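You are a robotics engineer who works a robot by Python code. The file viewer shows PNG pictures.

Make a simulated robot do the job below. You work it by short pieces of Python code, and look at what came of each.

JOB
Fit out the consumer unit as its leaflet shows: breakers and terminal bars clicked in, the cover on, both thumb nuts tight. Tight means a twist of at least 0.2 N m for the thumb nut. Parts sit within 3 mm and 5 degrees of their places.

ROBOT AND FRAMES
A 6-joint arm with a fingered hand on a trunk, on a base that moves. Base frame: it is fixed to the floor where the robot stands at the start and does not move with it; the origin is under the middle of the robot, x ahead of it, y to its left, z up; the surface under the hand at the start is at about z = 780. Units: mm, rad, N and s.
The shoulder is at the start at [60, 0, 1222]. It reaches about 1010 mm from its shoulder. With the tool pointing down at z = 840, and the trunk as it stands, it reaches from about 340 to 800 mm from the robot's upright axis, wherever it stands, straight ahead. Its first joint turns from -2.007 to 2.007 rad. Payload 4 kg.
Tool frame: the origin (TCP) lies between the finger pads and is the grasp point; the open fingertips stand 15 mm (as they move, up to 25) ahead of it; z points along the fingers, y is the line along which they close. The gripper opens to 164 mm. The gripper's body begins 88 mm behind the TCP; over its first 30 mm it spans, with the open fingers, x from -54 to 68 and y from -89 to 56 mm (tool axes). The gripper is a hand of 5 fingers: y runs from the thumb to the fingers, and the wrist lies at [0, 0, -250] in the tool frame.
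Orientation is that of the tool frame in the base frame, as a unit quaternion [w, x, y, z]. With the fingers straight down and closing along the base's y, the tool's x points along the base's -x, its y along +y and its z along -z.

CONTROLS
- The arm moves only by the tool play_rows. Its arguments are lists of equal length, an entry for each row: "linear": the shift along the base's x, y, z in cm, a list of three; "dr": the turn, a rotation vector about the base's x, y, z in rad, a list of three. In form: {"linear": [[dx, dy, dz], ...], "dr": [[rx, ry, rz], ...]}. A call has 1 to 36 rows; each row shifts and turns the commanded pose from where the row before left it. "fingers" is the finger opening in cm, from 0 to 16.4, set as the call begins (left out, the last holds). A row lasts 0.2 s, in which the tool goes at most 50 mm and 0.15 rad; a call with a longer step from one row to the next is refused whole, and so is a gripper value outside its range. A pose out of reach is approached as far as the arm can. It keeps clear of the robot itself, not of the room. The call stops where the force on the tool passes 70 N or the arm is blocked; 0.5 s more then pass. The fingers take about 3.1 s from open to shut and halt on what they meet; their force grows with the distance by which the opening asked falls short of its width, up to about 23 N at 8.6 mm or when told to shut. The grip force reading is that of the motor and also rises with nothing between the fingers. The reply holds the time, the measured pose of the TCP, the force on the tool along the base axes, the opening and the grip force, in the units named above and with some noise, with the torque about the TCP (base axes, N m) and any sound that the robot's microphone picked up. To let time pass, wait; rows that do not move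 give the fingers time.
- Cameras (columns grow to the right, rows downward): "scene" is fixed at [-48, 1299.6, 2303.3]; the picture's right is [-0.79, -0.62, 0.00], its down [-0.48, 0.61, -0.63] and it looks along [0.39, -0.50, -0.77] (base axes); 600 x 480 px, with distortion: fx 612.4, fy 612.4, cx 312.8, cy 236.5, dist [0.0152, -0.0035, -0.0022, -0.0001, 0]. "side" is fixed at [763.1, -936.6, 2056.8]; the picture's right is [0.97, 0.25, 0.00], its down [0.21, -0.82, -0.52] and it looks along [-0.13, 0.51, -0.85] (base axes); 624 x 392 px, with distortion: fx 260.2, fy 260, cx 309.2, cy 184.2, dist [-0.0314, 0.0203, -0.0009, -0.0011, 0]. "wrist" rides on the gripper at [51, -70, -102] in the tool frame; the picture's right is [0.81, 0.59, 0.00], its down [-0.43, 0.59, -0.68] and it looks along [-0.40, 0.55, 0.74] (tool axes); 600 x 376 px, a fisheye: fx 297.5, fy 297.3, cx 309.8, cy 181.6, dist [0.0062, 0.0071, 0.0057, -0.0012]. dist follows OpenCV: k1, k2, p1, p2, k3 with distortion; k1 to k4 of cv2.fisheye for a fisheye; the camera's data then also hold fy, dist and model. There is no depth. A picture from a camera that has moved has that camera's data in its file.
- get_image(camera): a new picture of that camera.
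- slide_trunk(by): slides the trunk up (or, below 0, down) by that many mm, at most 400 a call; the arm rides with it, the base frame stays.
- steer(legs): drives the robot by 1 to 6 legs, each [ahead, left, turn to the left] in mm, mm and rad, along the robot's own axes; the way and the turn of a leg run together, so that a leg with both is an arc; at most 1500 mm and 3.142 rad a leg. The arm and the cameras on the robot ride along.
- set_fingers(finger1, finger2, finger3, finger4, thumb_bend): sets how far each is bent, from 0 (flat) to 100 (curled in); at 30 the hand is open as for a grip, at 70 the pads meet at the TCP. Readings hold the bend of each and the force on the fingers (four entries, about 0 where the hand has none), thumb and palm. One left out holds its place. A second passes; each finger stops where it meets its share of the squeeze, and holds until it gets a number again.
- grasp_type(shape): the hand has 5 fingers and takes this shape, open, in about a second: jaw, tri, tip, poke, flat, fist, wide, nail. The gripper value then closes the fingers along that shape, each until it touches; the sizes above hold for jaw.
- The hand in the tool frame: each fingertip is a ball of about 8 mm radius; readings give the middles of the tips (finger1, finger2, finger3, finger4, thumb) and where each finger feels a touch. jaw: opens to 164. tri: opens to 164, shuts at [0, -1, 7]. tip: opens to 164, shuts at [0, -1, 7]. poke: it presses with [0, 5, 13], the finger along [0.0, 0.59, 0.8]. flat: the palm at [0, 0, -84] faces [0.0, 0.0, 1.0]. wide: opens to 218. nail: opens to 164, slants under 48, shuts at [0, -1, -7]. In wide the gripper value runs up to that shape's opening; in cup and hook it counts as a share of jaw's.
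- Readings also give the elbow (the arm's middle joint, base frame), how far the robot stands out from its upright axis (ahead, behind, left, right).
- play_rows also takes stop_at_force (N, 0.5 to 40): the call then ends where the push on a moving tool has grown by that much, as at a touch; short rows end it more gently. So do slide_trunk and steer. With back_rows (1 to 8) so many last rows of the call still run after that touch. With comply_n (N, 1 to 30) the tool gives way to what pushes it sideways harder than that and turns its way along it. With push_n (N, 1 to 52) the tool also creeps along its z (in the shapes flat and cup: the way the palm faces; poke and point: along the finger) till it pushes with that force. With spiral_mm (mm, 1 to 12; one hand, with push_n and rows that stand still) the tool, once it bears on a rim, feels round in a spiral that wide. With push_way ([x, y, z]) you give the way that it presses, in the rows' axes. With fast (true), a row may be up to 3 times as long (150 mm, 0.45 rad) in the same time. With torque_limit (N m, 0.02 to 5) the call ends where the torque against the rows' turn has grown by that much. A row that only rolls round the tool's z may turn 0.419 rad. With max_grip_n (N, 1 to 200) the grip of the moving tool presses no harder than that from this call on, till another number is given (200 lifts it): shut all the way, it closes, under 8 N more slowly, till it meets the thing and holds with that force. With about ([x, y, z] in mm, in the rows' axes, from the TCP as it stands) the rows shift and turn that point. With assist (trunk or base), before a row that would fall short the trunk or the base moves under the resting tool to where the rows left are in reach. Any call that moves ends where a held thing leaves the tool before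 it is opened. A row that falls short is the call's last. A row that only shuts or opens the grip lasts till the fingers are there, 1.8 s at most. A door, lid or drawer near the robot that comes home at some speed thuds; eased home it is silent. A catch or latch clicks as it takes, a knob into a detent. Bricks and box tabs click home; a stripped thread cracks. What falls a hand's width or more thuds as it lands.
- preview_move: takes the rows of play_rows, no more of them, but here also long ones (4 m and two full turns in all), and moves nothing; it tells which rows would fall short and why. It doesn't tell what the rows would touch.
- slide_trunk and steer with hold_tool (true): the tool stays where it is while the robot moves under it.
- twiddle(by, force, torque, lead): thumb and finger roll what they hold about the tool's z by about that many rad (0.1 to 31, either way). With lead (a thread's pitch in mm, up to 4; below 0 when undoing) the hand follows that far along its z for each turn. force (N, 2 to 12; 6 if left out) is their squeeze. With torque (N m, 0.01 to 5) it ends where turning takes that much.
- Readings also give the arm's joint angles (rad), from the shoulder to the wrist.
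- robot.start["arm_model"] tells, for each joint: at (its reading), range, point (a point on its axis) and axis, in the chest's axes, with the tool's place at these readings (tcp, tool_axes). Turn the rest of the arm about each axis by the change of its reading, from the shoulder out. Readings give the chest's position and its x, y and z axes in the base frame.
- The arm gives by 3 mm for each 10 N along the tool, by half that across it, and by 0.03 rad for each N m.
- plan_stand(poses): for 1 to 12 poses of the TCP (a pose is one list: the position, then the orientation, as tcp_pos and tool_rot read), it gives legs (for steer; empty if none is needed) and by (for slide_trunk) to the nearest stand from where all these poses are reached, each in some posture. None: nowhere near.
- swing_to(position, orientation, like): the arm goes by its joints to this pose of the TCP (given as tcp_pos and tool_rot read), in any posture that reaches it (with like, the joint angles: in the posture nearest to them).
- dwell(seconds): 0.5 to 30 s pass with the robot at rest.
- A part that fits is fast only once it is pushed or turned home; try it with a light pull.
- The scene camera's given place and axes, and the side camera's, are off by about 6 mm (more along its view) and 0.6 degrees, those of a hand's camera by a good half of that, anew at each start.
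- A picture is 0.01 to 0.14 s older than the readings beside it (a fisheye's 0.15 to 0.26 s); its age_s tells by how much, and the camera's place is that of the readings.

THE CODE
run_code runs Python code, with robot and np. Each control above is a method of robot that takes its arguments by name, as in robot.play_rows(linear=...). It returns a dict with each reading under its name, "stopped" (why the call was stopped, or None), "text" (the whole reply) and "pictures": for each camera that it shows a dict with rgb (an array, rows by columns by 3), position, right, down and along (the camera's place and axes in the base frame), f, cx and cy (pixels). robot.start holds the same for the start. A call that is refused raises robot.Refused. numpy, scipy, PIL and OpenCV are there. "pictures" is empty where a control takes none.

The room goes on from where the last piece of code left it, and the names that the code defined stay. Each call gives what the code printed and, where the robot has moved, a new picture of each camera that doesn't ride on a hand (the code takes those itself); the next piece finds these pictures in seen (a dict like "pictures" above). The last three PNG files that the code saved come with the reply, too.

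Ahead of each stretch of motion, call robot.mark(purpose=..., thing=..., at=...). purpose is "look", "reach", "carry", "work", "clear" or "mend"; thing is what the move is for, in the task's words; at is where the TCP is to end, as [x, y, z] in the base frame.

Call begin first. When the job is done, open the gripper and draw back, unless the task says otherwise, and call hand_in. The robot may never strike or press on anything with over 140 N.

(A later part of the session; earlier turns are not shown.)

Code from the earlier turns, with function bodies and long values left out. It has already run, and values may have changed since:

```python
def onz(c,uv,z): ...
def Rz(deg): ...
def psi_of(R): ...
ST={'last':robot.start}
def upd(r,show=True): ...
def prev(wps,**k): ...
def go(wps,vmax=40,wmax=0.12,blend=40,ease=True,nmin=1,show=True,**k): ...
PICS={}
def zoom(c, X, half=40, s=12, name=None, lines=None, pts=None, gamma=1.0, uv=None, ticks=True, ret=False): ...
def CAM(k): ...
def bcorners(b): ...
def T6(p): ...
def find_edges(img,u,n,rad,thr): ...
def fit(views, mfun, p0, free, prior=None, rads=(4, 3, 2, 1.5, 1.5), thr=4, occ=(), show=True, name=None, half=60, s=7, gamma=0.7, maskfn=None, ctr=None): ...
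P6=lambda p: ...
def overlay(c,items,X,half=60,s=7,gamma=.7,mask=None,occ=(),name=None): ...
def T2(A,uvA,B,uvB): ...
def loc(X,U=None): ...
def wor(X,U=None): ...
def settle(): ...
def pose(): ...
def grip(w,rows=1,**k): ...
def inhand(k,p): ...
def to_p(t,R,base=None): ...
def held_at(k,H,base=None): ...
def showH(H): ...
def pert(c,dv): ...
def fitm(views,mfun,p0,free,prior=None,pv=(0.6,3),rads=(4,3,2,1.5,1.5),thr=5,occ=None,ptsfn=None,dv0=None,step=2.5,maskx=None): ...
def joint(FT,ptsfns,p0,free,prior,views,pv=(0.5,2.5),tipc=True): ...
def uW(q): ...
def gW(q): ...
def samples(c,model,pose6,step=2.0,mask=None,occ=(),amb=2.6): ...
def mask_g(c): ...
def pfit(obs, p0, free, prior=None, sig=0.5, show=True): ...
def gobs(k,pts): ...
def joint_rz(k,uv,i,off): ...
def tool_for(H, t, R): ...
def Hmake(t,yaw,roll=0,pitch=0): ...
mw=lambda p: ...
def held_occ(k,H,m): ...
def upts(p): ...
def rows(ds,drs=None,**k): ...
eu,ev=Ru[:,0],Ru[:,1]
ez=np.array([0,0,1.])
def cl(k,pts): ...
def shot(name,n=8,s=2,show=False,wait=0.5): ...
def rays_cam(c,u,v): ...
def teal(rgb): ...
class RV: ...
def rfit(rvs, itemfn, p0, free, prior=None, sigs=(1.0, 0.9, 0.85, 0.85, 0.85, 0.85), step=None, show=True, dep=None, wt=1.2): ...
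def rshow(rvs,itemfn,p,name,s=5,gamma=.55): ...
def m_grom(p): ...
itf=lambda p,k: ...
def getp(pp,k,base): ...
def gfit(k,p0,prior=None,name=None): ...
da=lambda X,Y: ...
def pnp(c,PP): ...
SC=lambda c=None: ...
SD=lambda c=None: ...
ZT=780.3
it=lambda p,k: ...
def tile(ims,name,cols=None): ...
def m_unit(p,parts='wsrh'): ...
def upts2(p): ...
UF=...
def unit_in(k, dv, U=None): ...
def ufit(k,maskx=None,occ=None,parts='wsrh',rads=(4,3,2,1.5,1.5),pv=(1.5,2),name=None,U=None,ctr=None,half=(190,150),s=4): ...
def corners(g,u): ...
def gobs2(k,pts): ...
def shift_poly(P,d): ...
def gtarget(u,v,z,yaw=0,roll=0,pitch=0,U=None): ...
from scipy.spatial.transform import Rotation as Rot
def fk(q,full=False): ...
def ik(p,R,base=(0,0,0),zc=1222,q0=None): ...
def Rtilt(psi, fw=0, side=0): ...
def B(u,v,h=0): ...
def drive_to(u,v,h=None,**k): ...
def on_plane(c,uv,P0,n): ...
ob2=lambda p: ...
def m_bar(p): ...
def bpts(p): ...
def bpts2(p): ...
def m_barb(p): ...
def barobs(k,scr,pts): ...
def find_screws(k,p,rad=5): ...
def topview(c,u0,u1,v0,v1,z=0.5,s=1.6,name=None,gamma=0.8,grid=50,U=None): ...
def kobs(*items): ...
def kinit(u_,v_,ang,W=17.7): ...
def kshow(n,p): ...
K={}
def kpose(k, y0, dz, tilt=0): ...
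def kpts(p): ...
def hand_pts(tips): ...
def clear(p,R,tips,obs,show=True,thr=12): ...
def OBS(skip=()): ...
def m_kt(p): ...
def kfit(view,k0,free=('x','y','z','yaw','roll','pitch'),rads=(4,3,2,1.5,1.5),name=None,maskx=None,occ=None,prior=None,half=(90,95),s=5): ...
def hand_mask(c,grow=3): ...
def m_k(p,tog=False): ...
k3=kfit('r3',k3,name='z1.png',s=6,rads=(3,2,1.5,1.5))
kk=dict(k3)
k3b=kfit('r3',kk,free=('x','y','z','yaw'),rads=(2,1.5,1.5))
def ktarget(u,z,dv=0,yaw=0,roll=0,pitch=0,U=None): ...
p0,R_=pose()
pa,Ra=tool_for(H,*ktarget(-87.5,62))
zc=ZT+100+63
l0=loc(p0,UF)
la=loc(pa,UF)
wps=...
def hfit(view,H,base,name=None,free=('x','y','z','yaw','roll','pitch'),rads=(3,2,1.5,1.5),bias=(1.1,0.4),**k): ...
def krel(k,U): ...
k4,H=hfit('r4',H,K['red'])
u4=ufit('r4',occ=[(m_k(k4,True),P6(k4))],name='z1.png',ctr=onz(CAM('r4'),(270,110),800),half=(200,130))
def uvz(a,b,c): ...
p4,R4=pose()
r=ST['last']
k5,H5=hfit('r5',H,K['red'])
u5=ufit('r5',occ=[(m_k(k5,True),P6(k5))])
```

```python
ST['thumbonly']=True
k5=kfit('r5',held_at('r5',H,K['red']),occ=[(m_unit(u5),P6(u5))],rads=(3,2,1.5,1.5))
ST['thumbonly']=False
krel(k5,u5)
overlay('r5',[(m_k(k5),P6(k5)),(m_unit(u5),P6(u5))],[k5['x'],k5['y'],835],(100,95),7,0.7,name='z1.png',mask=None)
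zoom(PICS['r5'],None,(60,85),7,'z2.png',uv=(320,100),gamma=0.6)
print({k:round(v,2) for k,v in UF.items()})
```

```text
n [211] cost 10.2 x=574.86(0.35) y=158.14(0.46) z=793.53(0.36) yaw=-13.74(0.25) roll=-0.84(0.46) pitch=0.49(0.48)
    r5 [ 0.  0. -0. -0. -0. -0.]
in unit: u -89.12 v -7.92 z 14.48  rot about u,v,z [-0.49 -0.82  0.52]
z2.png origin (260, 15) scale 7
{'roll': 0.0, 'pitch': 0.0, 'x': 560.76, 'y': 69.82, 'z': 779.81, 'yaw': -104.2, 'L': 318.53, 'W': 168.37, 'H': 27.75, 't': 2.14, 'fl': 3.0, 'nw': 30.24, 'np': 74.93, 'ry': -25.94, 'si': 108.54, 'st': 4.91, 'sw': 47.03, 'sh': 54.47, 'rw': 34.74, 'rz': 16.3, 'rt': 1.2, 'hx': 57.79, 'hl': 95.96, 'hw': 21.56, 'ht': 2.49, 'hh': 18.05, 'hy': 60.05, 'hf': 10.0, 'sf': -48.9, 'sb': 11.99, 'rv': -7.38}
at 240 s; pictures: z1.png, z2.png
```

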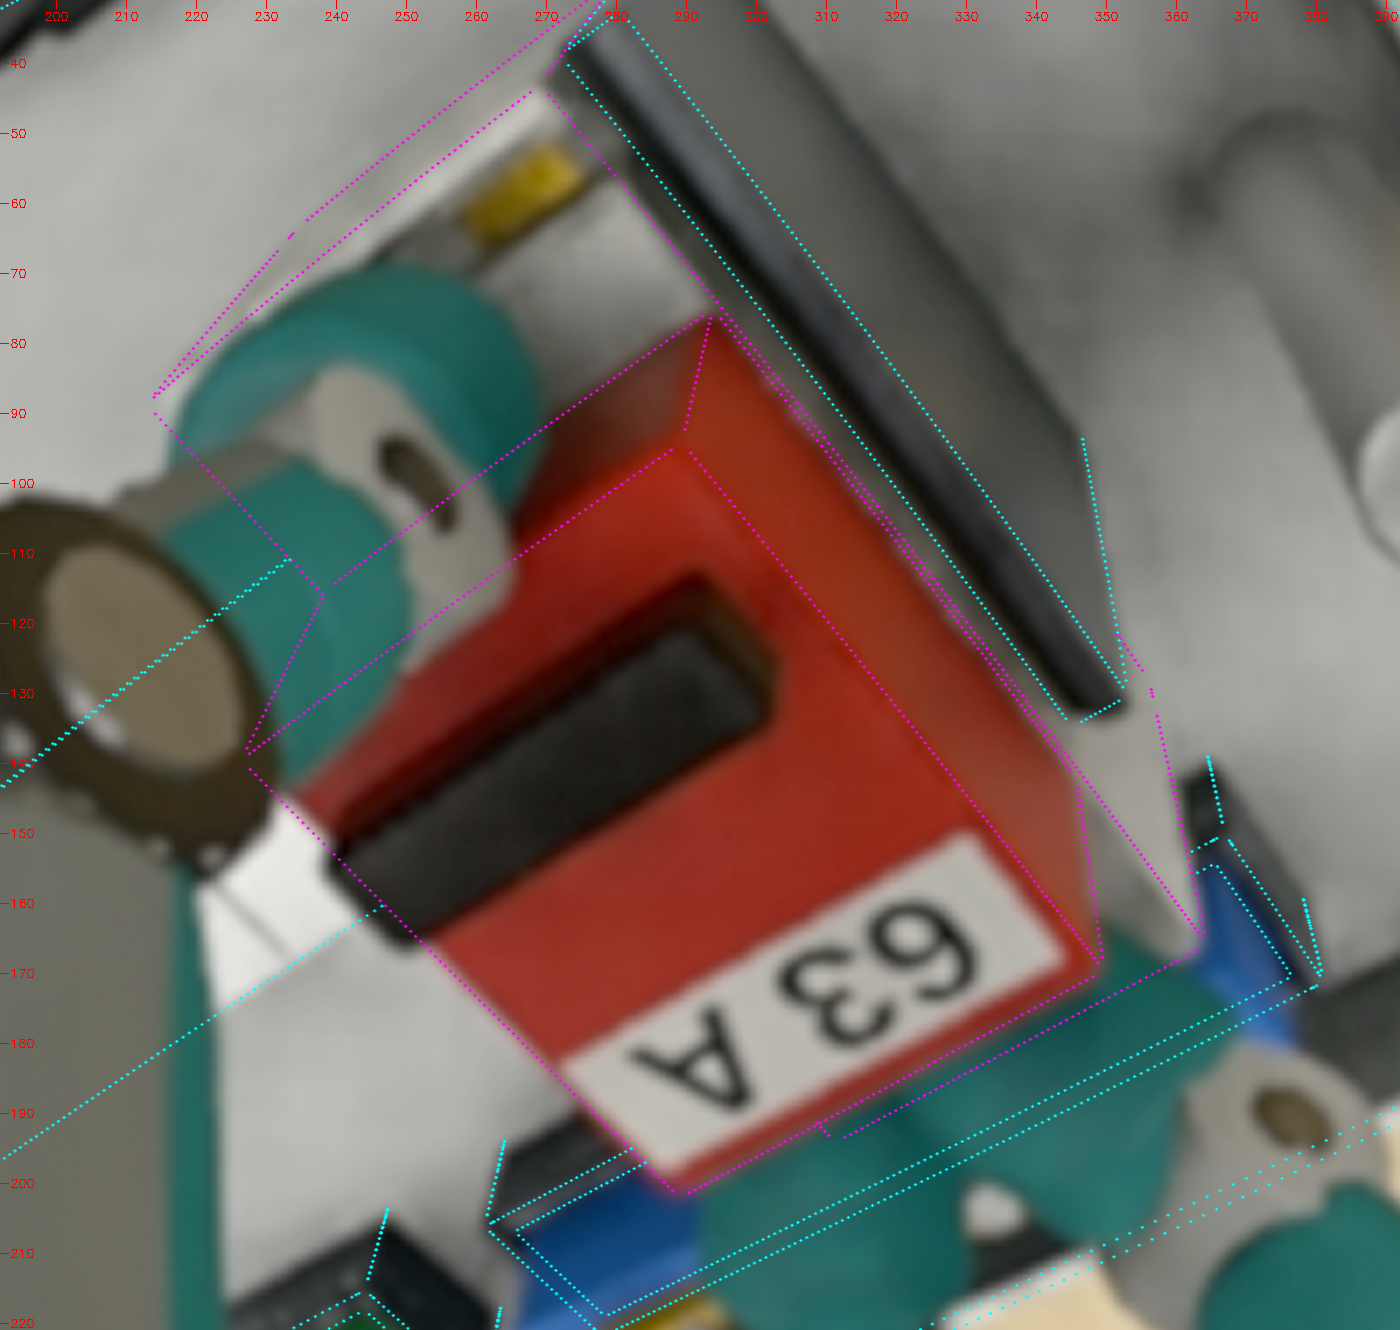

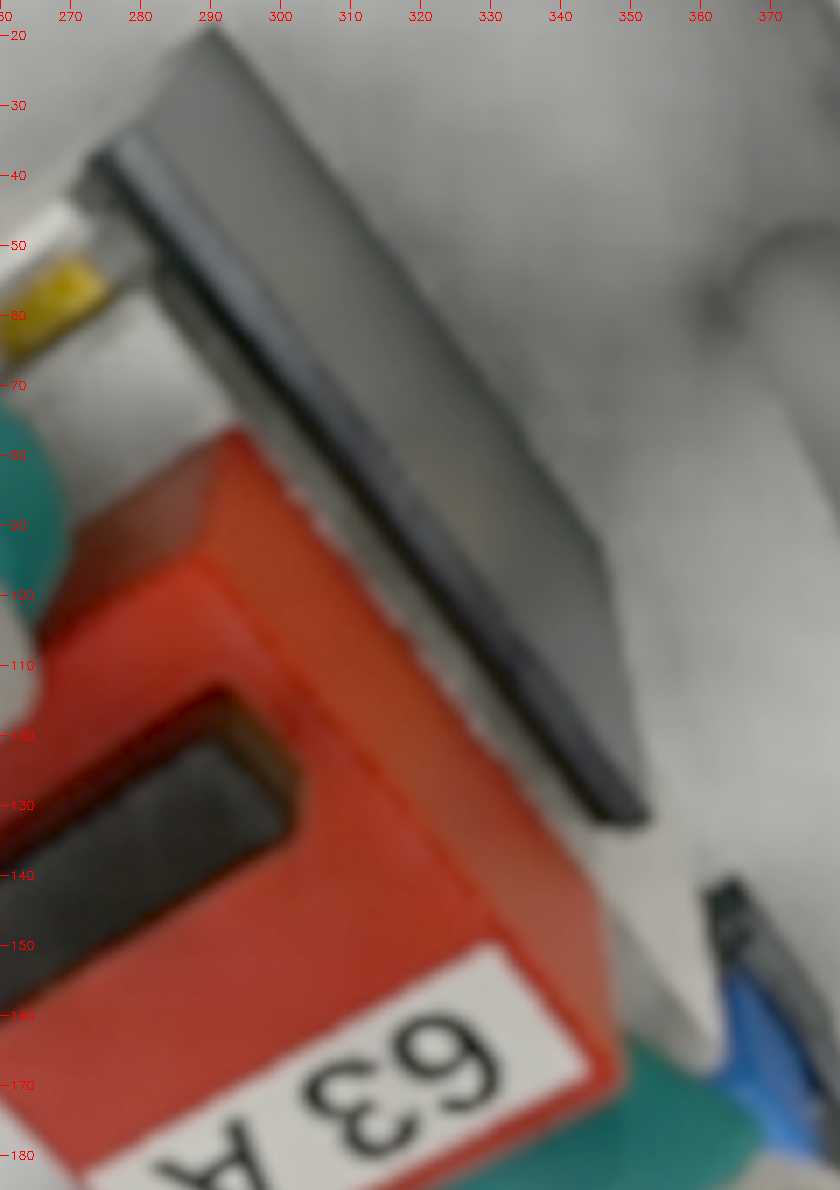

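```python
p5,R5=pose()
robot.mark(purpose='work',thing='red main switch',at=(p5+[0,0,-4]).round().tolist())
r=rows([uvz(0,0,-2.0)]*5,stop_at_force=18)
c=shot('r6',show=False); r=ST['last']; print(r['bend'],r['fingertips'])
print(loc(pose()[0],UF)-loc(p5,UF))
u6=ufit('r6',occ=[(m_k(k5,True),P6(k5))])
ST['thumbonly']=True
k6=kfit('r6',k5,occ=[(m_unit(u6),P6(u6))],rads=(4,3,2,1.5,1.5))
ST['thumbonly']=False
krel(k6,u6)
overlay('r6',[(m_k(k6),P6(k6)),(m_unit(u6),P6(u6))],[k6['x'],k6['y'],835],(100,95),6,0.7,name='z1.png',mask=None);
```

```text
t 240.9 tcp [593.6 154.6 855.3] psi -103.4 z [-0.08  0.03 -1.  ] F [ 1.3 -1.5 15. ] M [0.09 0.45 0.04] open 99.4 grip 17.4 ff [0.0, 9.3, 10.1, 0.0, 15.3, 0.0] stop None
   >> touch: [-, [5.3, 4.8, 4.3], [-5.6, 5.1, 4.0], -, [-0.7, -42.4, 14.2]] | joints allow a turn about the tool's z of: [1.92, -3.84]
t 241.4 tcp [593.8 154.6 855.1] psi -103.3 z [-0.08  0.03 -1.  ] F [ 2.7 -2.1 15.4] M [0.1  0.43 0.04] open 99.4 grip 17.6 ff [0.0, 9.4, 10.4, 0.0, 15.6, 0.1] stop None
   >> mean force: [2.23, -1.7, 14.79] | touch: [-, [5.1, 5.5, 4.9], [-5.7, 4.7, 4.8], -, [-0.3, -41.8, 14.1]]
r6 rest tcp [592.15 155.68 854.72] psi -103.44 z [-82.8  23.3]
[1.0, 71.0, 71.0, 5.0, 60.0] [[112.1, -35.6, -11.5], [5.7, 9.0, 2.6], [-7.1, 9.1, 1.7], [-111.4, -36.5, -10.1], [0.6, -46.2, 14.2]]
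[-1.45  0.08 -0.44]
n [423] cost 25.2 
    r6 [ 0.33 -1.27  0.09  0.21 -0.66  0.86]
n [194] cost 8.8 x=574.69(0.42) y=159.42(0.48) z=794.31(0.37) yaw=-13.65(0.26) roll=-0.86(0.48) pitch=0.42(0.52)
    r6 [ 0. -0. -0.  0.  0.  0.]
in unit: u -89.16 v -7.77 z 14.61  rot about u,v,z [-0.4  -0.87  0.61]
at 241 s; pictures: scene, side, z1.png
```

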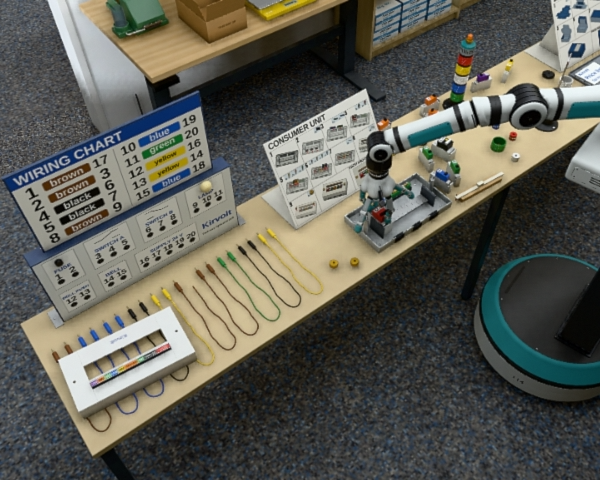

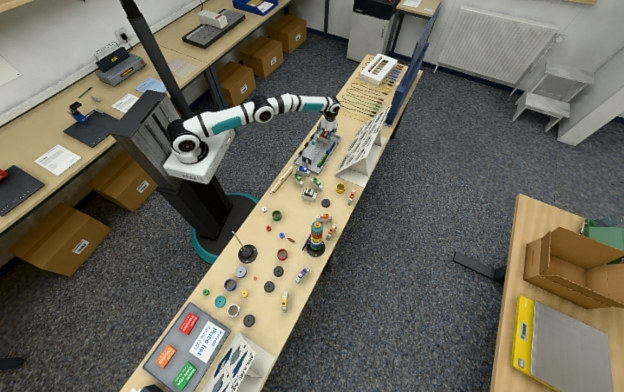

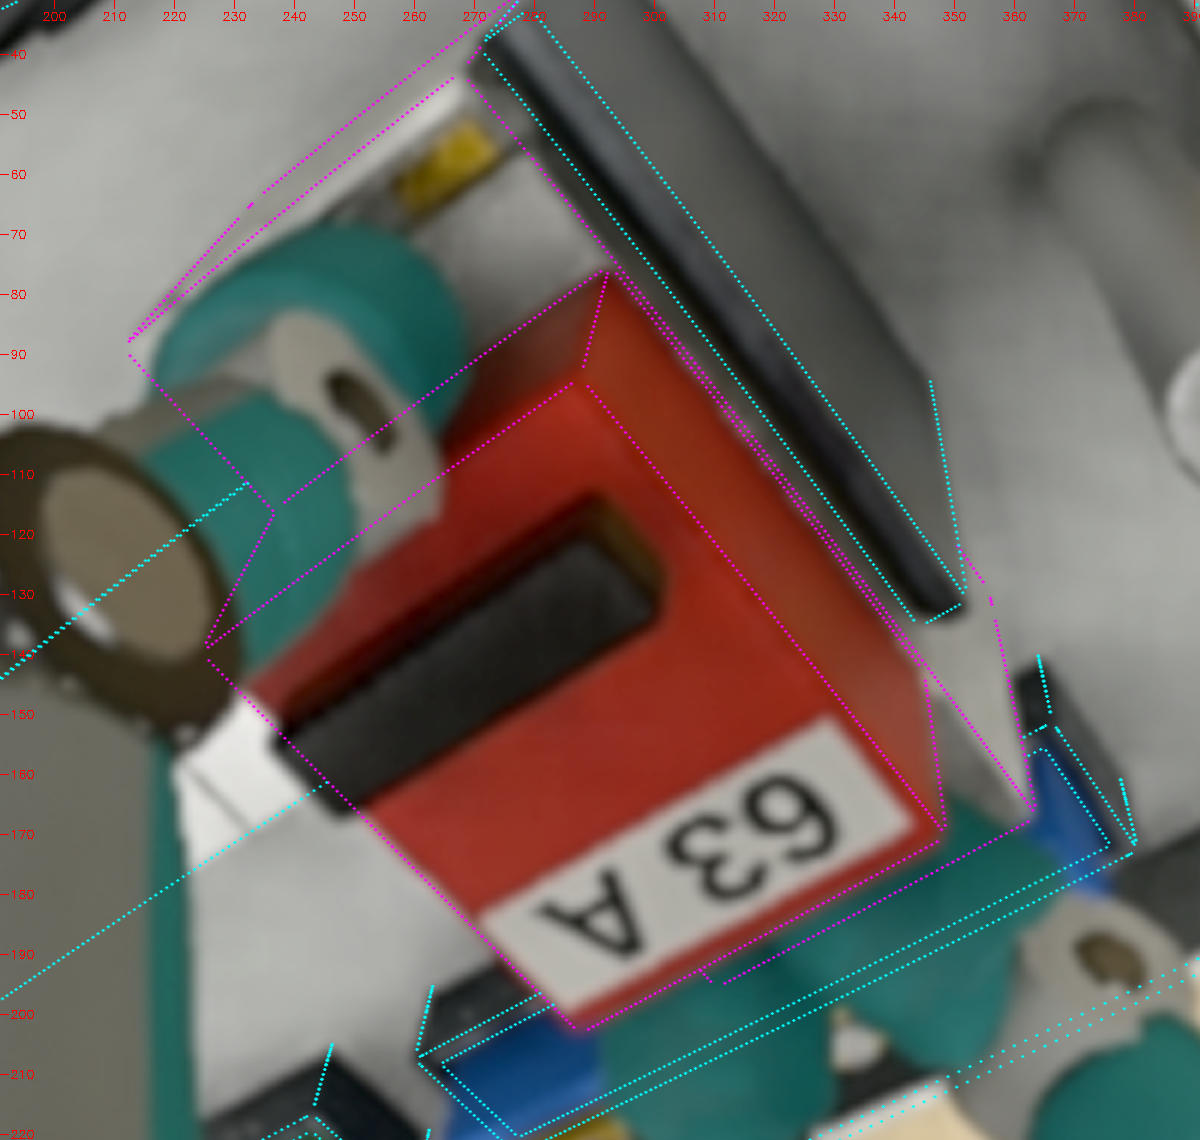

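```python
p6,R6=pose()
r=rows([uvz(0,0,3),uvz(0,0,3),uvz(0,0,2.5),uvz(0,0,0),uvz(0,0,0)])
print(loc(pose()[0],UF)-loc(p6,UF), r['fingertips'])
```

```text
t 242.5 tcp [592.8 153.  855.4] psi -103.4 z [-0.08  0.02 -1.  ] F [ 3.  -0.3  2.6] M [ 0.05  0.23 -0.02] open 99.4 grip 14.9 ff [0.0, 9.0, 9.1, 0.1, 11.3, 0.0] stop None
   >> mean force: [3.47, -0.62, 2.87] | touch: [-, [4.6, 5.9, 5.0], [-5.1, 6.6, 5.3], -, [0.2, -41.6, 13.4]] | joints allow a turn about the tool's z of: [1.92, -3.84]
[2.44 1.29 0.68] [[112.1, -35.6, -11.5], [6.6, 9.8, 1.8], [-7.2, 10.4, 1.5], [-111.4, -36.5, -10.1], [0.2, -45.5, 13.0]]
at 243 s; pictures: scene, side
```

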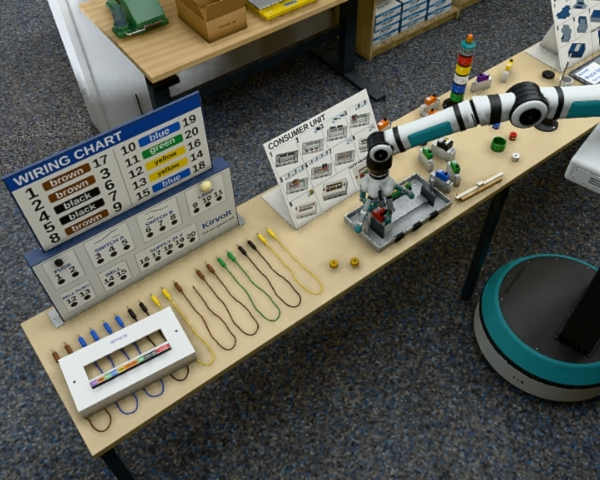

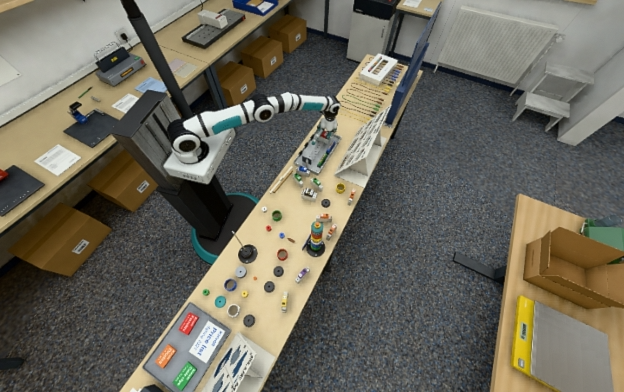

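```python
r=rows([uvz(0,0,3),uvz(0,0,3),uvz(0,0,0),uvz(0,0,0)])
print(loc(pose()[0],UF)-loc(p6,UF), r['fingertips'])
```

```text
t 243.4 tcp [592.  154.7 856. ] psi -103.4 z [-0.07  0.02 -1.  ] F [ 1.1  0.3 -8.8] M [-0.02 -0.04 -0.04] open 99.4 grip 12.4 ff [0.1, 7.5, 7.3, 0.0, 9.5, 0.1] stop None
   >> mean force: [1.27, 0.88, -7.71] | touch: [-, [4.9, 6.5, 3.7], [-4.9, 6.4, 3.8], -, [0.5, -39.4, 13.7]] | joints allow a turn about the tool's z of: [1.92, -3.84]
[0.99 0.1  1.28] [[112.1, -35.6, -11.5], [5.1, 10.4, 3.1], [-7.2, 10.4, 1.5], [-111.4, -36.5, -10.1], [0.2, -45.5, 13.0]]
at 243 s; pictures: scene, side
```

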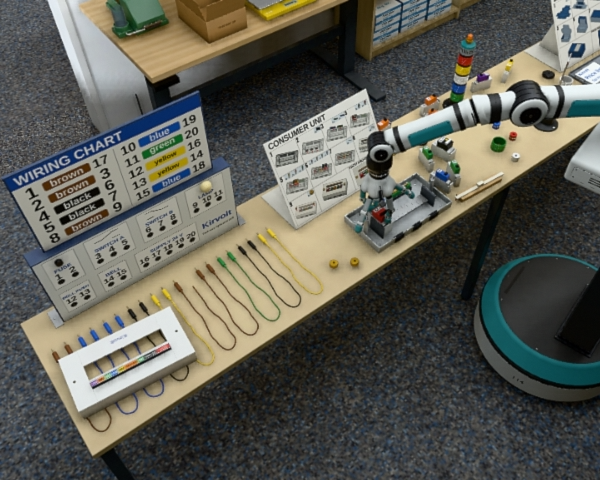

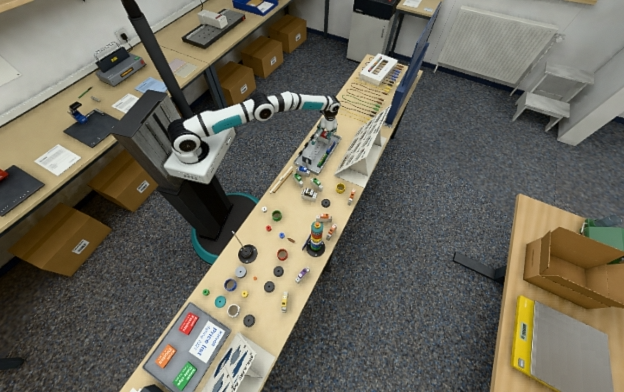

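```python
def kgrip(k,y0=-17.5,depth=12,fw=-6,side=0,up=0):
    R=Rtilt(k['yaw']-90,fw,side); c=np.array([k['x'],k['y'],k['z']+k['G']-depth+up])
    return c-R@[0,y0,8],R
def seat(n,u):
    t,R=ktarget(u,13.3); K[n]=to_p(t,R,K[n])
seat('red',-90.0); print(K['red'])
robot.mark(purpose='clear',thing='red main switch',at=(pose()[0]+[0,0,45]).round().tolist())
r=upd(robot.set_fingers(finger2=63,finger3=63,thumb_bend=47)); print(r['fingertips'])
p0,_=pose(); l0=loc(p0,UF)
pb,Rb=kgrip(K['black'],up=46); lb=loc(pb,UF); print(l0,lb)
wps=[(p0+[0,0,50],None),(wor([l0[0]+60,l0[1]+5,135],UF),None),(wor([lb[0]-60,lb[1]-20,128],UF),Rb),(pb,Rb)]
prev(wps,vmax=45,blend=25)
robot.mark(purpose='reach',thing='black RCD',at=kgrip(K['black'])[0].round().tolist())
r=go(wps,vmax=45,blend=25)
c=shot('k1',show=True); r=ST['last']; print(r['bend'],r['fingertips'])
```

```text
{'roll': np.float64(0.0), 'pitch': np.float64(0.0), 'L': 81.3, 'W': 35.7, 'H': 43.5, 'G': 67.4, 'nf': -22.0, 'nb': 22.0, 'rb': 19.6, 'rf': -19.6, 'x': np.float64(575.6688382518033), 'y': np.float64(158.8862534194536), 'z': np.float64(793.1059454817162), 'yaw': np.float64(-14.200073860356952)}
t 244.7 tcp [590.5 155.  858.1] psi -103.4 z [-0.07  0.02 -1.  ] F [-0.1  0.3 -0.1] M [-0.01 -0.01 -0.05] open 99.4 grip 0.0 ff [0.0, 0.0, 0.1, 0.1, 0.1, 0.0] stop None
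   >> mean force: [0.24, 0.22, -1.92]
[[112.1, -35.6, -11.5], [12.7, 17.7, 6.0], [-13.1, 18.1, 5.9], [-111.4, -36.5, -10.1], [-0.3, -54.6, 5.8]]
[-89.87   7.93  78.29] [310.93 127.37 108.57]
13 rows: every row is in reach
fingertips at the last pose, as now bent (base frame): [[581.0, -150.0, 905.0], [626.0, -252.0, 882.0], [625.0, -278.0, 882.0], [566.0, -372.0, 904.0], [553.0, -260.0, 890.0]]
t 247.8 tcp [ 607.5 -264.7  890.8] psi -93.8 z [-0.1   0.01 -0.99] F [ 0.  -0.3  0.2] M [ 0.02  0.01 -0.03] open 99.4 grip 0.1 ff [0.0, 0.0, 0.0, 0.0, 0.0, 0.1] stop None
   >> joints allow a turn about the tool's z of: [2.793, -3.142]
t 248.3 tcp [ 607.5 -264.7  890.8] psi -93.8 z [-0.1   0.   -0.99] F [-0.1  0.1 -0.2] M [-0.04 -0.01 -0.01] open 99.4 grip 0.0 ff [0.0, 0.0, 0.1, 0.0, 0.1, 0.1] stop None
   >> mean force: [-0.23, 0.29, -0.32]
k1 rest tcp [ 607.36 -263.68  891.17] psi -93.84 z [-102.9    1.4]
[1.0, 63.0, 63.0, 5.0, 47.0] [[112.1, -35.6, -11.5], [12.7, 17.7, 6.0], [-12.8, 18.2, 7.4], [-111.4, -36.5, -10.1], [-0.3, -54.6, 5.8]]
at 248 s; pictures: scene, side, k1.png
```

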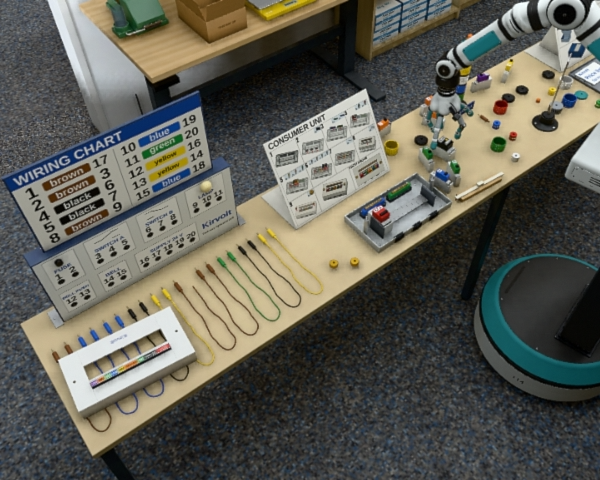

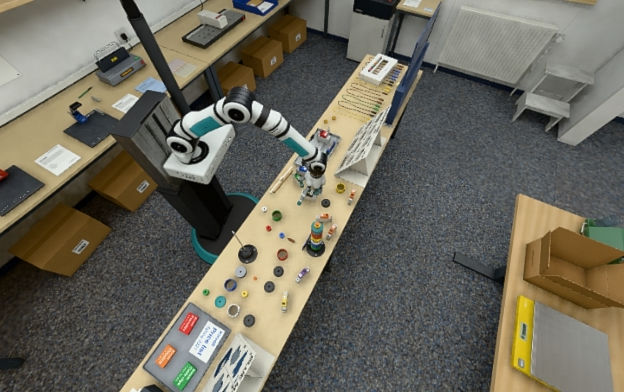

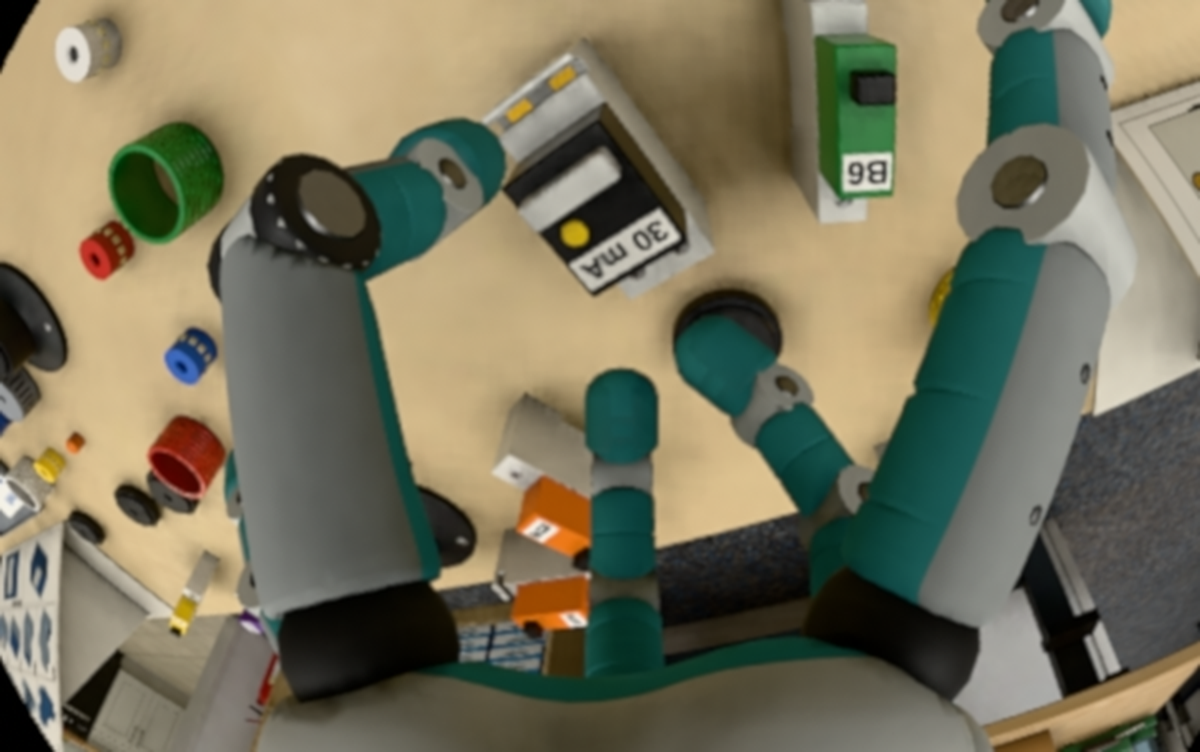

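```python
K['black']=kfit('k1',K['black'],free=('x','y','z','yaw'),prior=dict(z=0.7),name='z1.png',half=(75,80),s=5); kshow('black',K['black'])
c=PICS['k1']
a=zoom(c,None,(45,60),8,uv=(420,58)); b=zoom(c,None,(45,68),8,uv=(275,258))
tile([a,b],'z2.png')
```

```text
n [253] cost 11.7 x=588.96(0.15) y=-262.01(0.19) z=781.12(0.47) yaw=-4.08(0.34)
    k1 [ 0.  0. -0. -0. -0. -0.]
black u 314.8 v 108.7 ang 100.1
at 248 s; pictures: z1.png, z2.png
```

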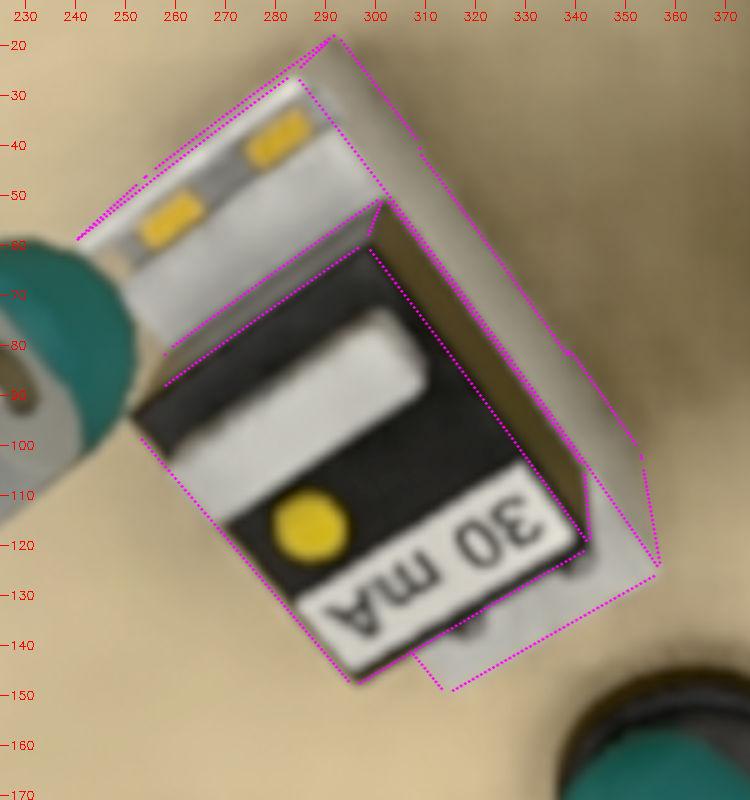

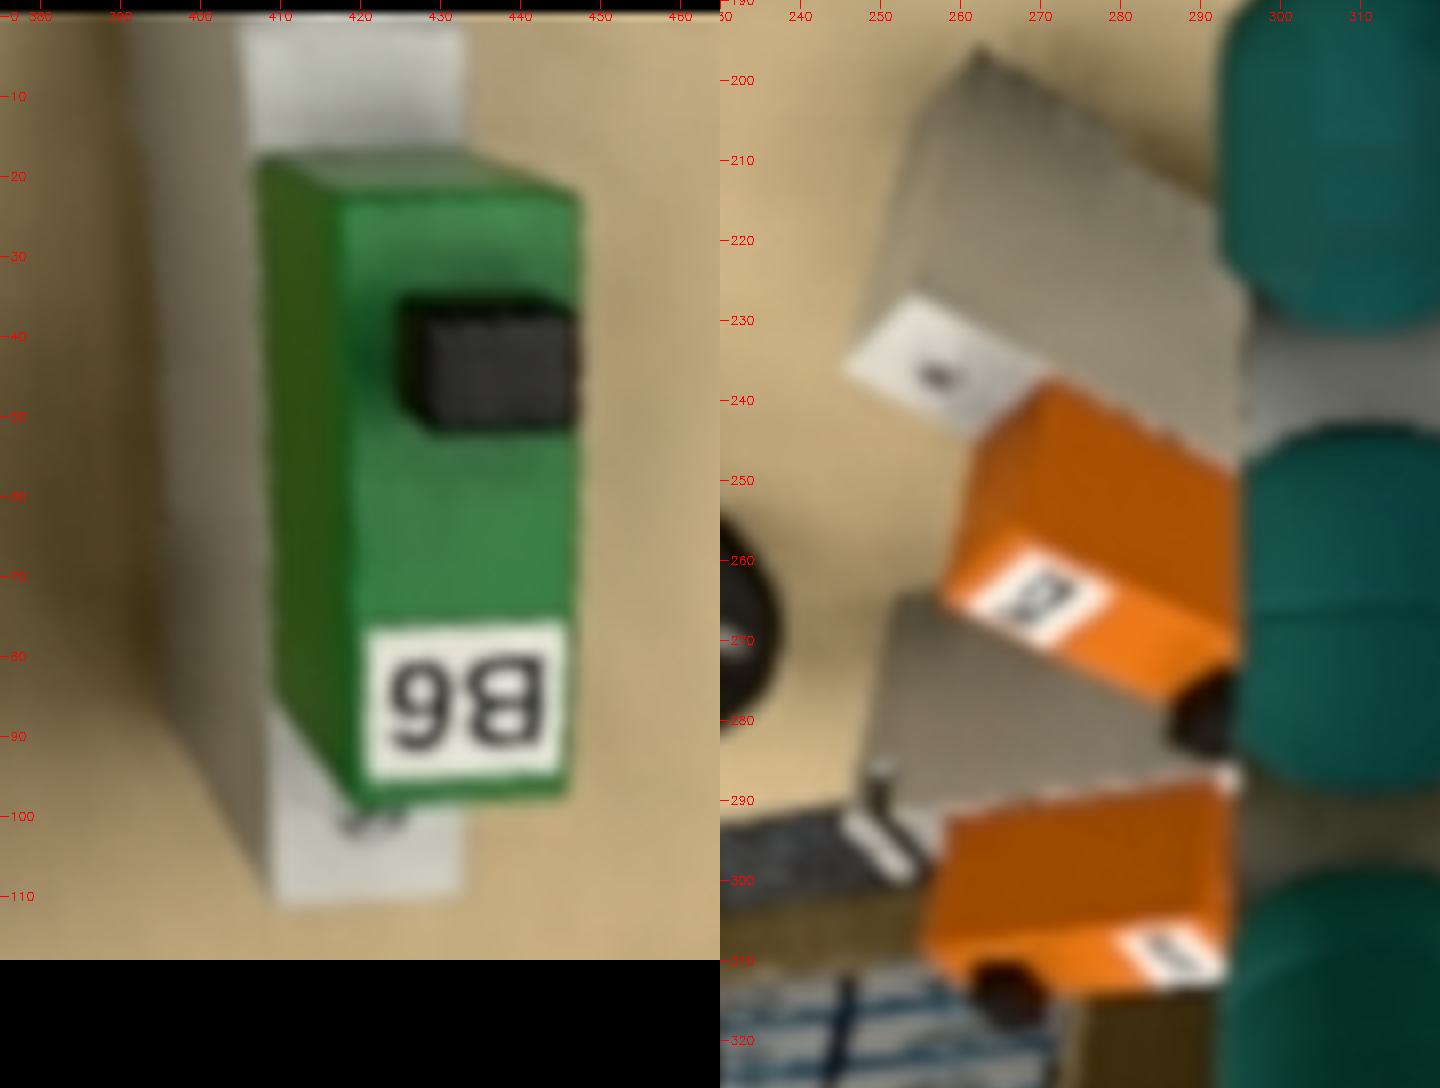

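```python
K['greenA']=pfit(kobs(('k1',dict(ftp=(447.5,22),ftm=(417.7,21.8),btp=(446,98),btm=(419.5,98.8),fnm=(406.7,17),bsm=(409,111.3),bsp=(432.8,109.8),bnm=(409,85)))),K['greenA'],['x','y','yaw','z'],prior=dict(z=.7))
K['orange2']=pfit(kobs(('k1',dict(bbm=(262.3,195.5),bsm=(254,226.3),bsp=(245,235.8),bnm=(271.5,236.5),btm=(267,256.5),btp=(257.7,264.5),bnp=(262,245)))),K['orange2'],['x','y','yaw','z'],prior=dict(z=.7))
K['orange3']=pfit(kobs(('k1',dict(fnp=(258,292),ftp=(254.7,308.3),fsp=(245,292),fbp=(252,264),btp=(293,305),bnp=(293.3,287)))),K['orange3'],['x','y','yaw','z'],prior=dict(z=.7))
for n in('greenA','orange2','orange3'): kshow(n,K[n])
p,R=kgrip(K['black'],y0=-18.2); tips=ST['last']['fingertips']
print(p,pose()[0]); clear(p,R,tips,OBS())
```

```text
pfit x=612.44(0.23) y=-184.34(0.12) yaw=-30.93(0.23) z=780.82(0.50) res [0.2, 0.0, 0.0, 0.5, -0.1, -0.5, -0.7, 0.1, 0.1, 0.1, -0.4, -0.1, 0.7, -0.2, 0.2, 0.0]
pfit x=699.45(0.50) y=-377.00(0.86) yaw=-167.25(0.96) z=780.62(0.64) res [0.3, 0.2, 0.2, 0.3, 0.1, 0.3, -0.5, -0.3, -0.0, -0.2, -0.1, -0.1, -0.0, -0.3]
pfit x=754.14(0.85) y=-439.95(1.04) yaw=68.60(0.85) z=780.89(0.66) res [1.0, -1.1, 0.9, -0.1, 0.3, -0.2, -0.3, -0.2, -1.7, 0.6, 0.0, 0.5]
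greenA u 233.7 v 112.4 ang 73.3
orange2 u 399.1 v 244.1 ang 296.9
orange3 u 446.8 v 312.5 ang 172.8
[ 607.85 -263.36  842.58] [ 607.36 -263.68  891.17]
clear: [('black', 'f2', 2.1), ('black', 'f3', 0.7), ('black', 'th', 6.0)]
at 248 s; pictures: none, as the robot has not moved
```

```python
p,R=kgrip(K['black'],y0=-18.2,depth=10.5)
robot.mark(purpose='reach',thing='black RCD',at=p.round().tolist())
r=go([(p+[0,0,22],R),(p,R)],vmax=15,blend=10)
r=upd(robot.set_fingers(finger2=79,finger3=79,thumb_bend=65)); print(r['bend'],r['fingertips'])
c=shot('k2',show=True,wait=0); r=ST['last']
```

```text
t 249.8 tcp [ 608.1 -264.7  843.2] psi -94.1 z [-0.1   0.01 -0.99] F [0.4 0.1 0.6] M [ 0.01 -0.05 -0.02] open 99.4 grip 0.1 ff [0.1, 0.0, 0.4, 0.0, 0.1, 0.0] stop None
   >> touch: [-, -, [-8.5, 19.9, 16.2], -, -] | joints allow a turn about the tool's z of: [2.793, -3.142]
t 250.9 tcp [ 606.4 -262.3  844.2] psi -94.0 z [-0.11  0.01 -0.99] F [-0.4 -0.2  2.4] M [0.05 0.24 0.04] open 99.9 grip 11.3 ff [0.1, 6.3, 7.0, 0.1, 9.6, 0.1] stop None
   >> mean force: [-0.06, -0.17, 1.04] | touch: [-, [5.3, 4.0, 3.8], [-5.6, 3.2, 5.0], -, [0.0, -42.5, 11.6]]
[1.0, 70.0, 70.0, 5.0, 60.0] [[112.1, -35.6, -11.5], [6.8, 8.9, 2.7], [-6.0, 8.0, 3.5], [-111.4, -36.5, -10.1], [0.7, -46.8, 13.8]]
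k2 rest tcp [ 609.68 -264.13  843.05] psi -94.13 z [-109.8    9.9]
at 251 s; pictures: scene, side, k2.png
```

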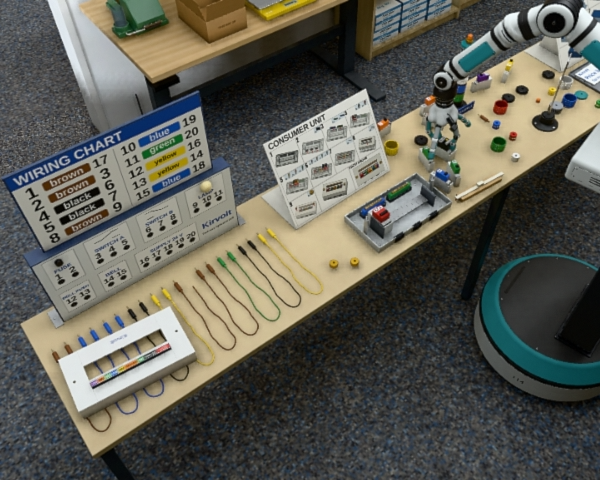

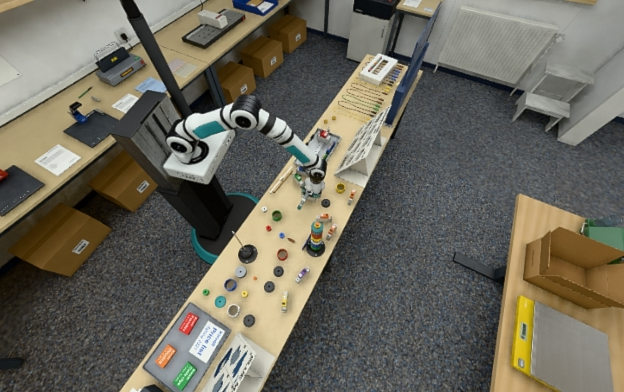

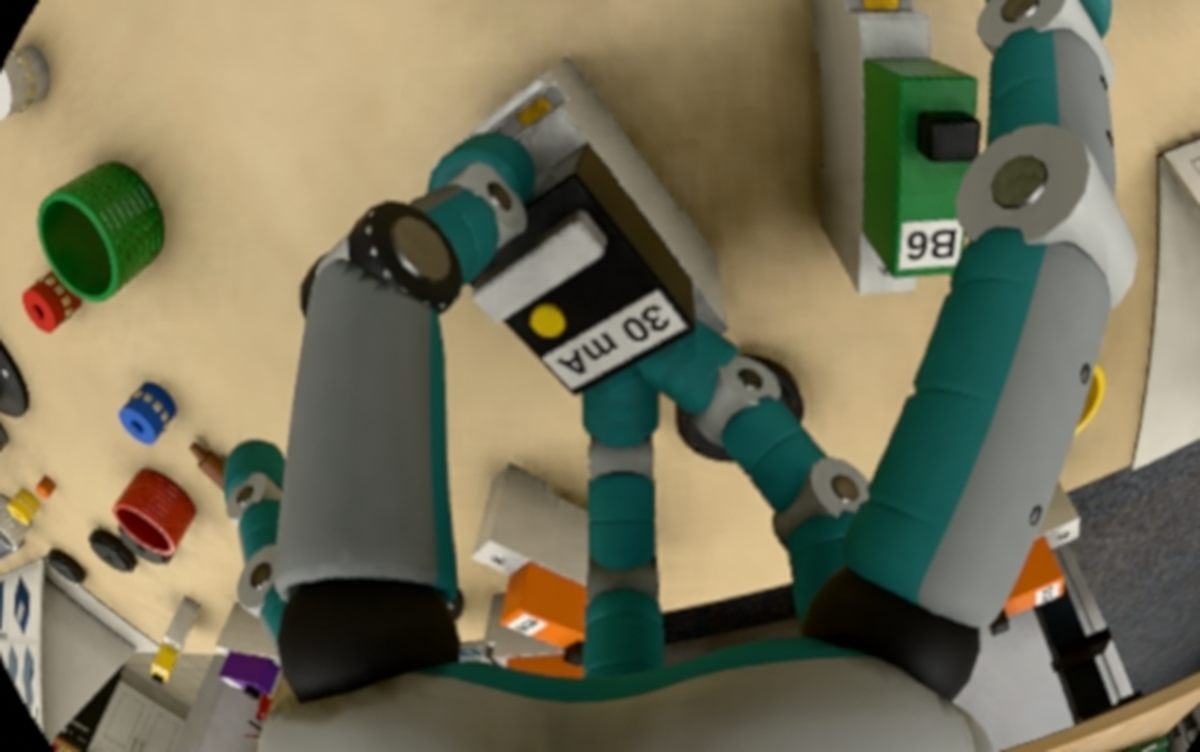

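```python
kb,H=hfit('k2',inhand('k2',K['black']),K['black'])
def carry(name,H,u,view,du=5,z=55,via=(),vmax=42,dry=False):
    p0,R_=pose(); l0=loc(p0,UF)
    pa,Ra=tool_for(H,*ktarget(u+du,z)); la=loc(pa,UF); zc=100+63+ZT-UF['z']
    wps=[(wor([l0[0],l0[1],zc-10],UF),None)]+list(via)+[(wor([min(la[0]+55,l0[0]-20) if l0[0]>la[0]+90 else la[0]+15,la[1],zc],UF),Ra),(wor([la[0]+8,la[1],la[2]+22],UF),Ra),(pa,Ra)]
    r=prev(wps,vmax=vmax,blend=25)
    if dry or 'every row is in reach' not in r['text']: return wps
    robot.mark(purpose='carry',thing=name,at=tool_for(H,*ktarget(u,13.3))[0].round().tolist())
    r=go(wps,vmax=vmax,blend=25)
    c=shot(view,show=True); r=ST['last']; print(r['bend'],r['fingertips'])
carry('black RCD',H,-54.1,'k3')
```

```text
n [221] cost 13.3 x=594.43(0.88) y=-262.48(0.27) z=779.30(0.50) yaw=-4.10(0.44) roll=-0.29(0.27) pitch=-4.72(1.02)
    k2 [-0.  0.  0. -0.  0.  0.]
n [218] cost 14.3 x=594.83(0.28) y=-262.16(0.25) z=779.57(0.51) yaw=-4.37(0.36)
    k2 [-0. -0. -0. -0. -0. -0.]
in hand t [ 0.77 -7.87 64.74] rot(deg) [89.77  0.03 -9.95]
14 rows: every row is in reach
fingertips at the last pose, as now bent (base frame): [[578.0, 231.0, 914.0], [593.0, 119.0, 893.0], [589.0, 107.0, 893.0], [523.0, 15.0, 912.0], [536.0, 126.0, 891.0]]
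t 254.2 tcp [583.2 116.7 898.8] psi -103.9 z [-0.16  0.04 -0.99] F [ 0.2  0.5 -2.8] M [-0.01 -0.05  0.02] open 99.9 grip 12.6 ff [0.0, 6.8, 7.8, 0.0, 10.1, 0.1] stop None
   >> touch: [-, [4.7, 5.5, 5.2], [-5.1, 5.1, 5.6], -, [-0.3, -41.9, 10.3]] | joints allow a turn about the tool's z of: [2.094, -3.84]
t 254.7 tcp [584.7 114.9 898.9] psi -103.9 z [-0.16  0.04 -0.99] F [-0.9  1.8 -2.5] M [-0.01  0.    0.  ] open 99.9 grip 12.2 ff [0.0, 6.8, 7.8, 0.0, 10.1, 0.1] stop None
   >> mean force: [-0.14, -0.05, -2.32] | touch: [-, [4.9, 5.0, 5.2], [-5.1, 5.4, 7.0], -, [0.1, -42.2, 9.5]]
k3 rest tcp [582.63 115.59 898.33] psi -103.84 z [-157.9   42.3]
[1.0, 70.0, 70.0, 5.0, 60.0] [[112.1, -35.6, -11.5], [6.0, 8.3, 3.0], [-6.1, 9.5, 3.7], [-111.4, -36.5, -10.1], [0.7, -46.8, 13.8]]
at 255 s; pictures: scene, side, k3.png
```

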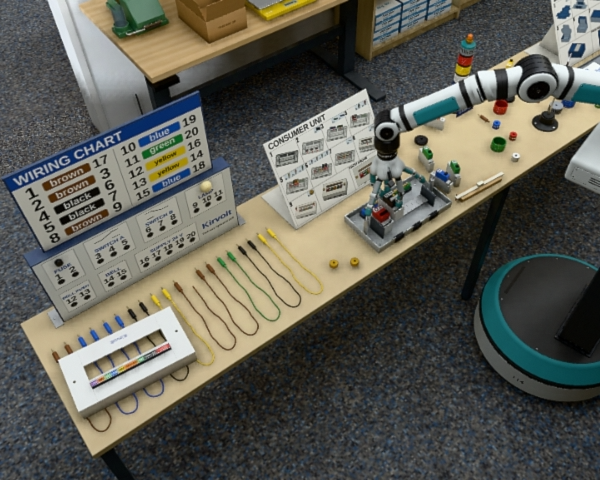

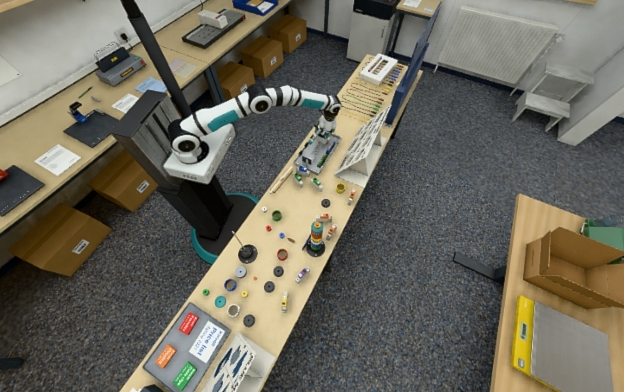

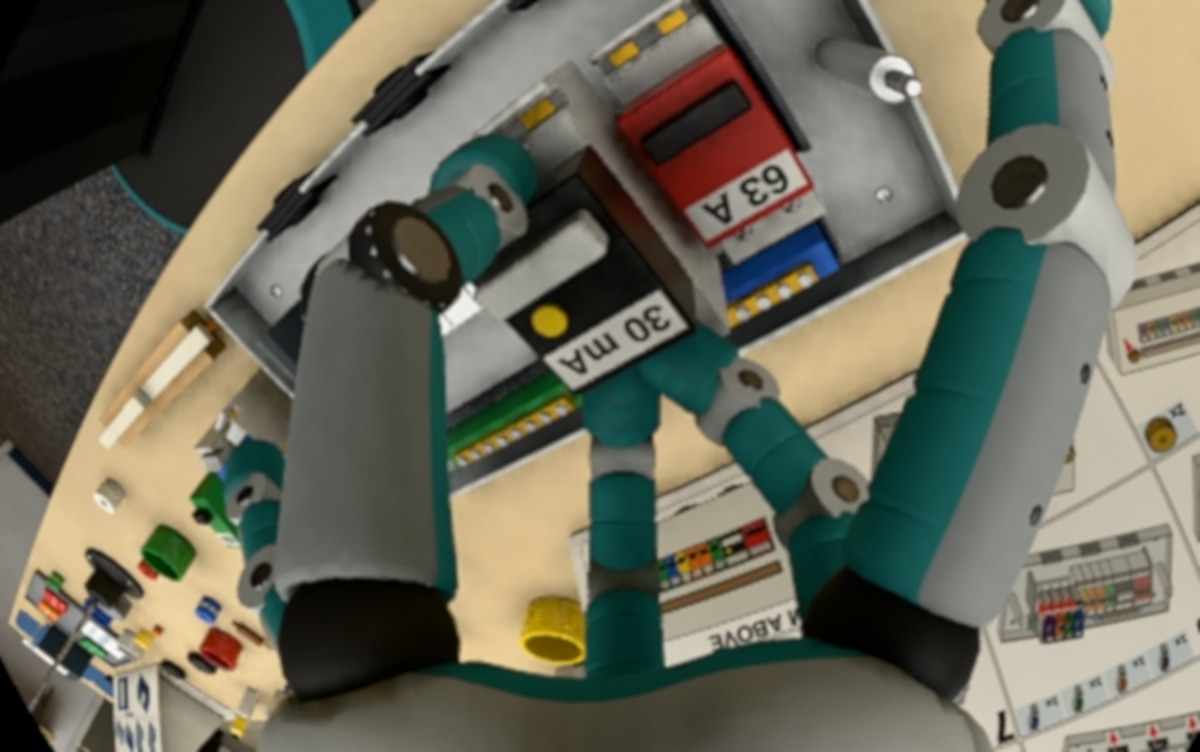

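```python
SEATED=['red']
def in_view(k,U):   # seated part (given in UF) moved into the view's unit fit
    t,R=T6(P6(k)); tu,Ru=T6(P6(UF)); t2,R2=T6(P6(U)); return to_p(t2+R2@Ru.T@(t-tu),R2@Ru.T@R,k)
def hover_fit(view,H,name,png='z1.png',nb=True):
    occ=[(m_k(K[n],True),P6(K[n])) for n in SEATED]
    k,H=hfit(view,H,K[name],occ=occ)
    u=ufit(view,occ=occ+[(m_k(k,True),P6(k))])
    items=[(m_k(k),P6(k)),(m_unit(u),P6(u))]; kn=None
    if nb:
        n=SEATED[-1]; kn=kfit(view,in_view(K[n],u),free=('x','y','z','yaw'),occ=[(m_k(k,True),P6(k)),(m_unit(u),P6(u))]+[(m_k(K[m],True),P6(in_view(K[m],u))) for m in SEATED[:-1]],rads=(3,2,1.5,1.5))
        print(n,end=' '); krel(kn,u); items.append((m_k(kn),P6(kn)))
    print(name,end=' '); l,rv=krel(k,u)
    overlay(view,items,onz(CAM(view),(325,105),850),(115,100),6,0.7,name=png)
    return k,H,u,kn
k3,H,u3,kn=hover_fit('k3',H,'black')
```

```text
n [282] cost 16.4 x=563.70(0.24) y=121.02(0.24) z=835.01(0.41) yaw=-13.83(0.26) roll=0.18(0.28) pitch=1.49(0.33)
    k3 [ 0. -0.  0.  0. -0. -0.]
n [212] cost 11.5 x=562.94(0.27) y=121.42(0.29) z=834.57(0.55) yaw=-13.82(0.31)
    k3 [ 0. -0.  0. -0. -0. -0.]
in hand t [ 0.73 -9.82 66.26] rot(deg) [90.04  0.39 -6.82]
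n [203] cost 11.0 
    k3 [ 0.31 -0.43  1.63  0.22 -0.4  -0.3 ]
n [251] cost 11.8 x=574.67(0.16) y=159.28(0.13) z=794.58(0.55) yaw=-13.70(0.32)
    k3 [ 0.  0. -0. -0.  0.  0.]
red in unit: u -89.85 v -7.96 z 16.42  rot about u,v,z [ 0.  -0.   0.5]
black in unit: u -50.26 v -10.06 z 56.40  rot about u,v,z [-2.57  0.59  0.36]
at 255 s; pictures: z1.png
```

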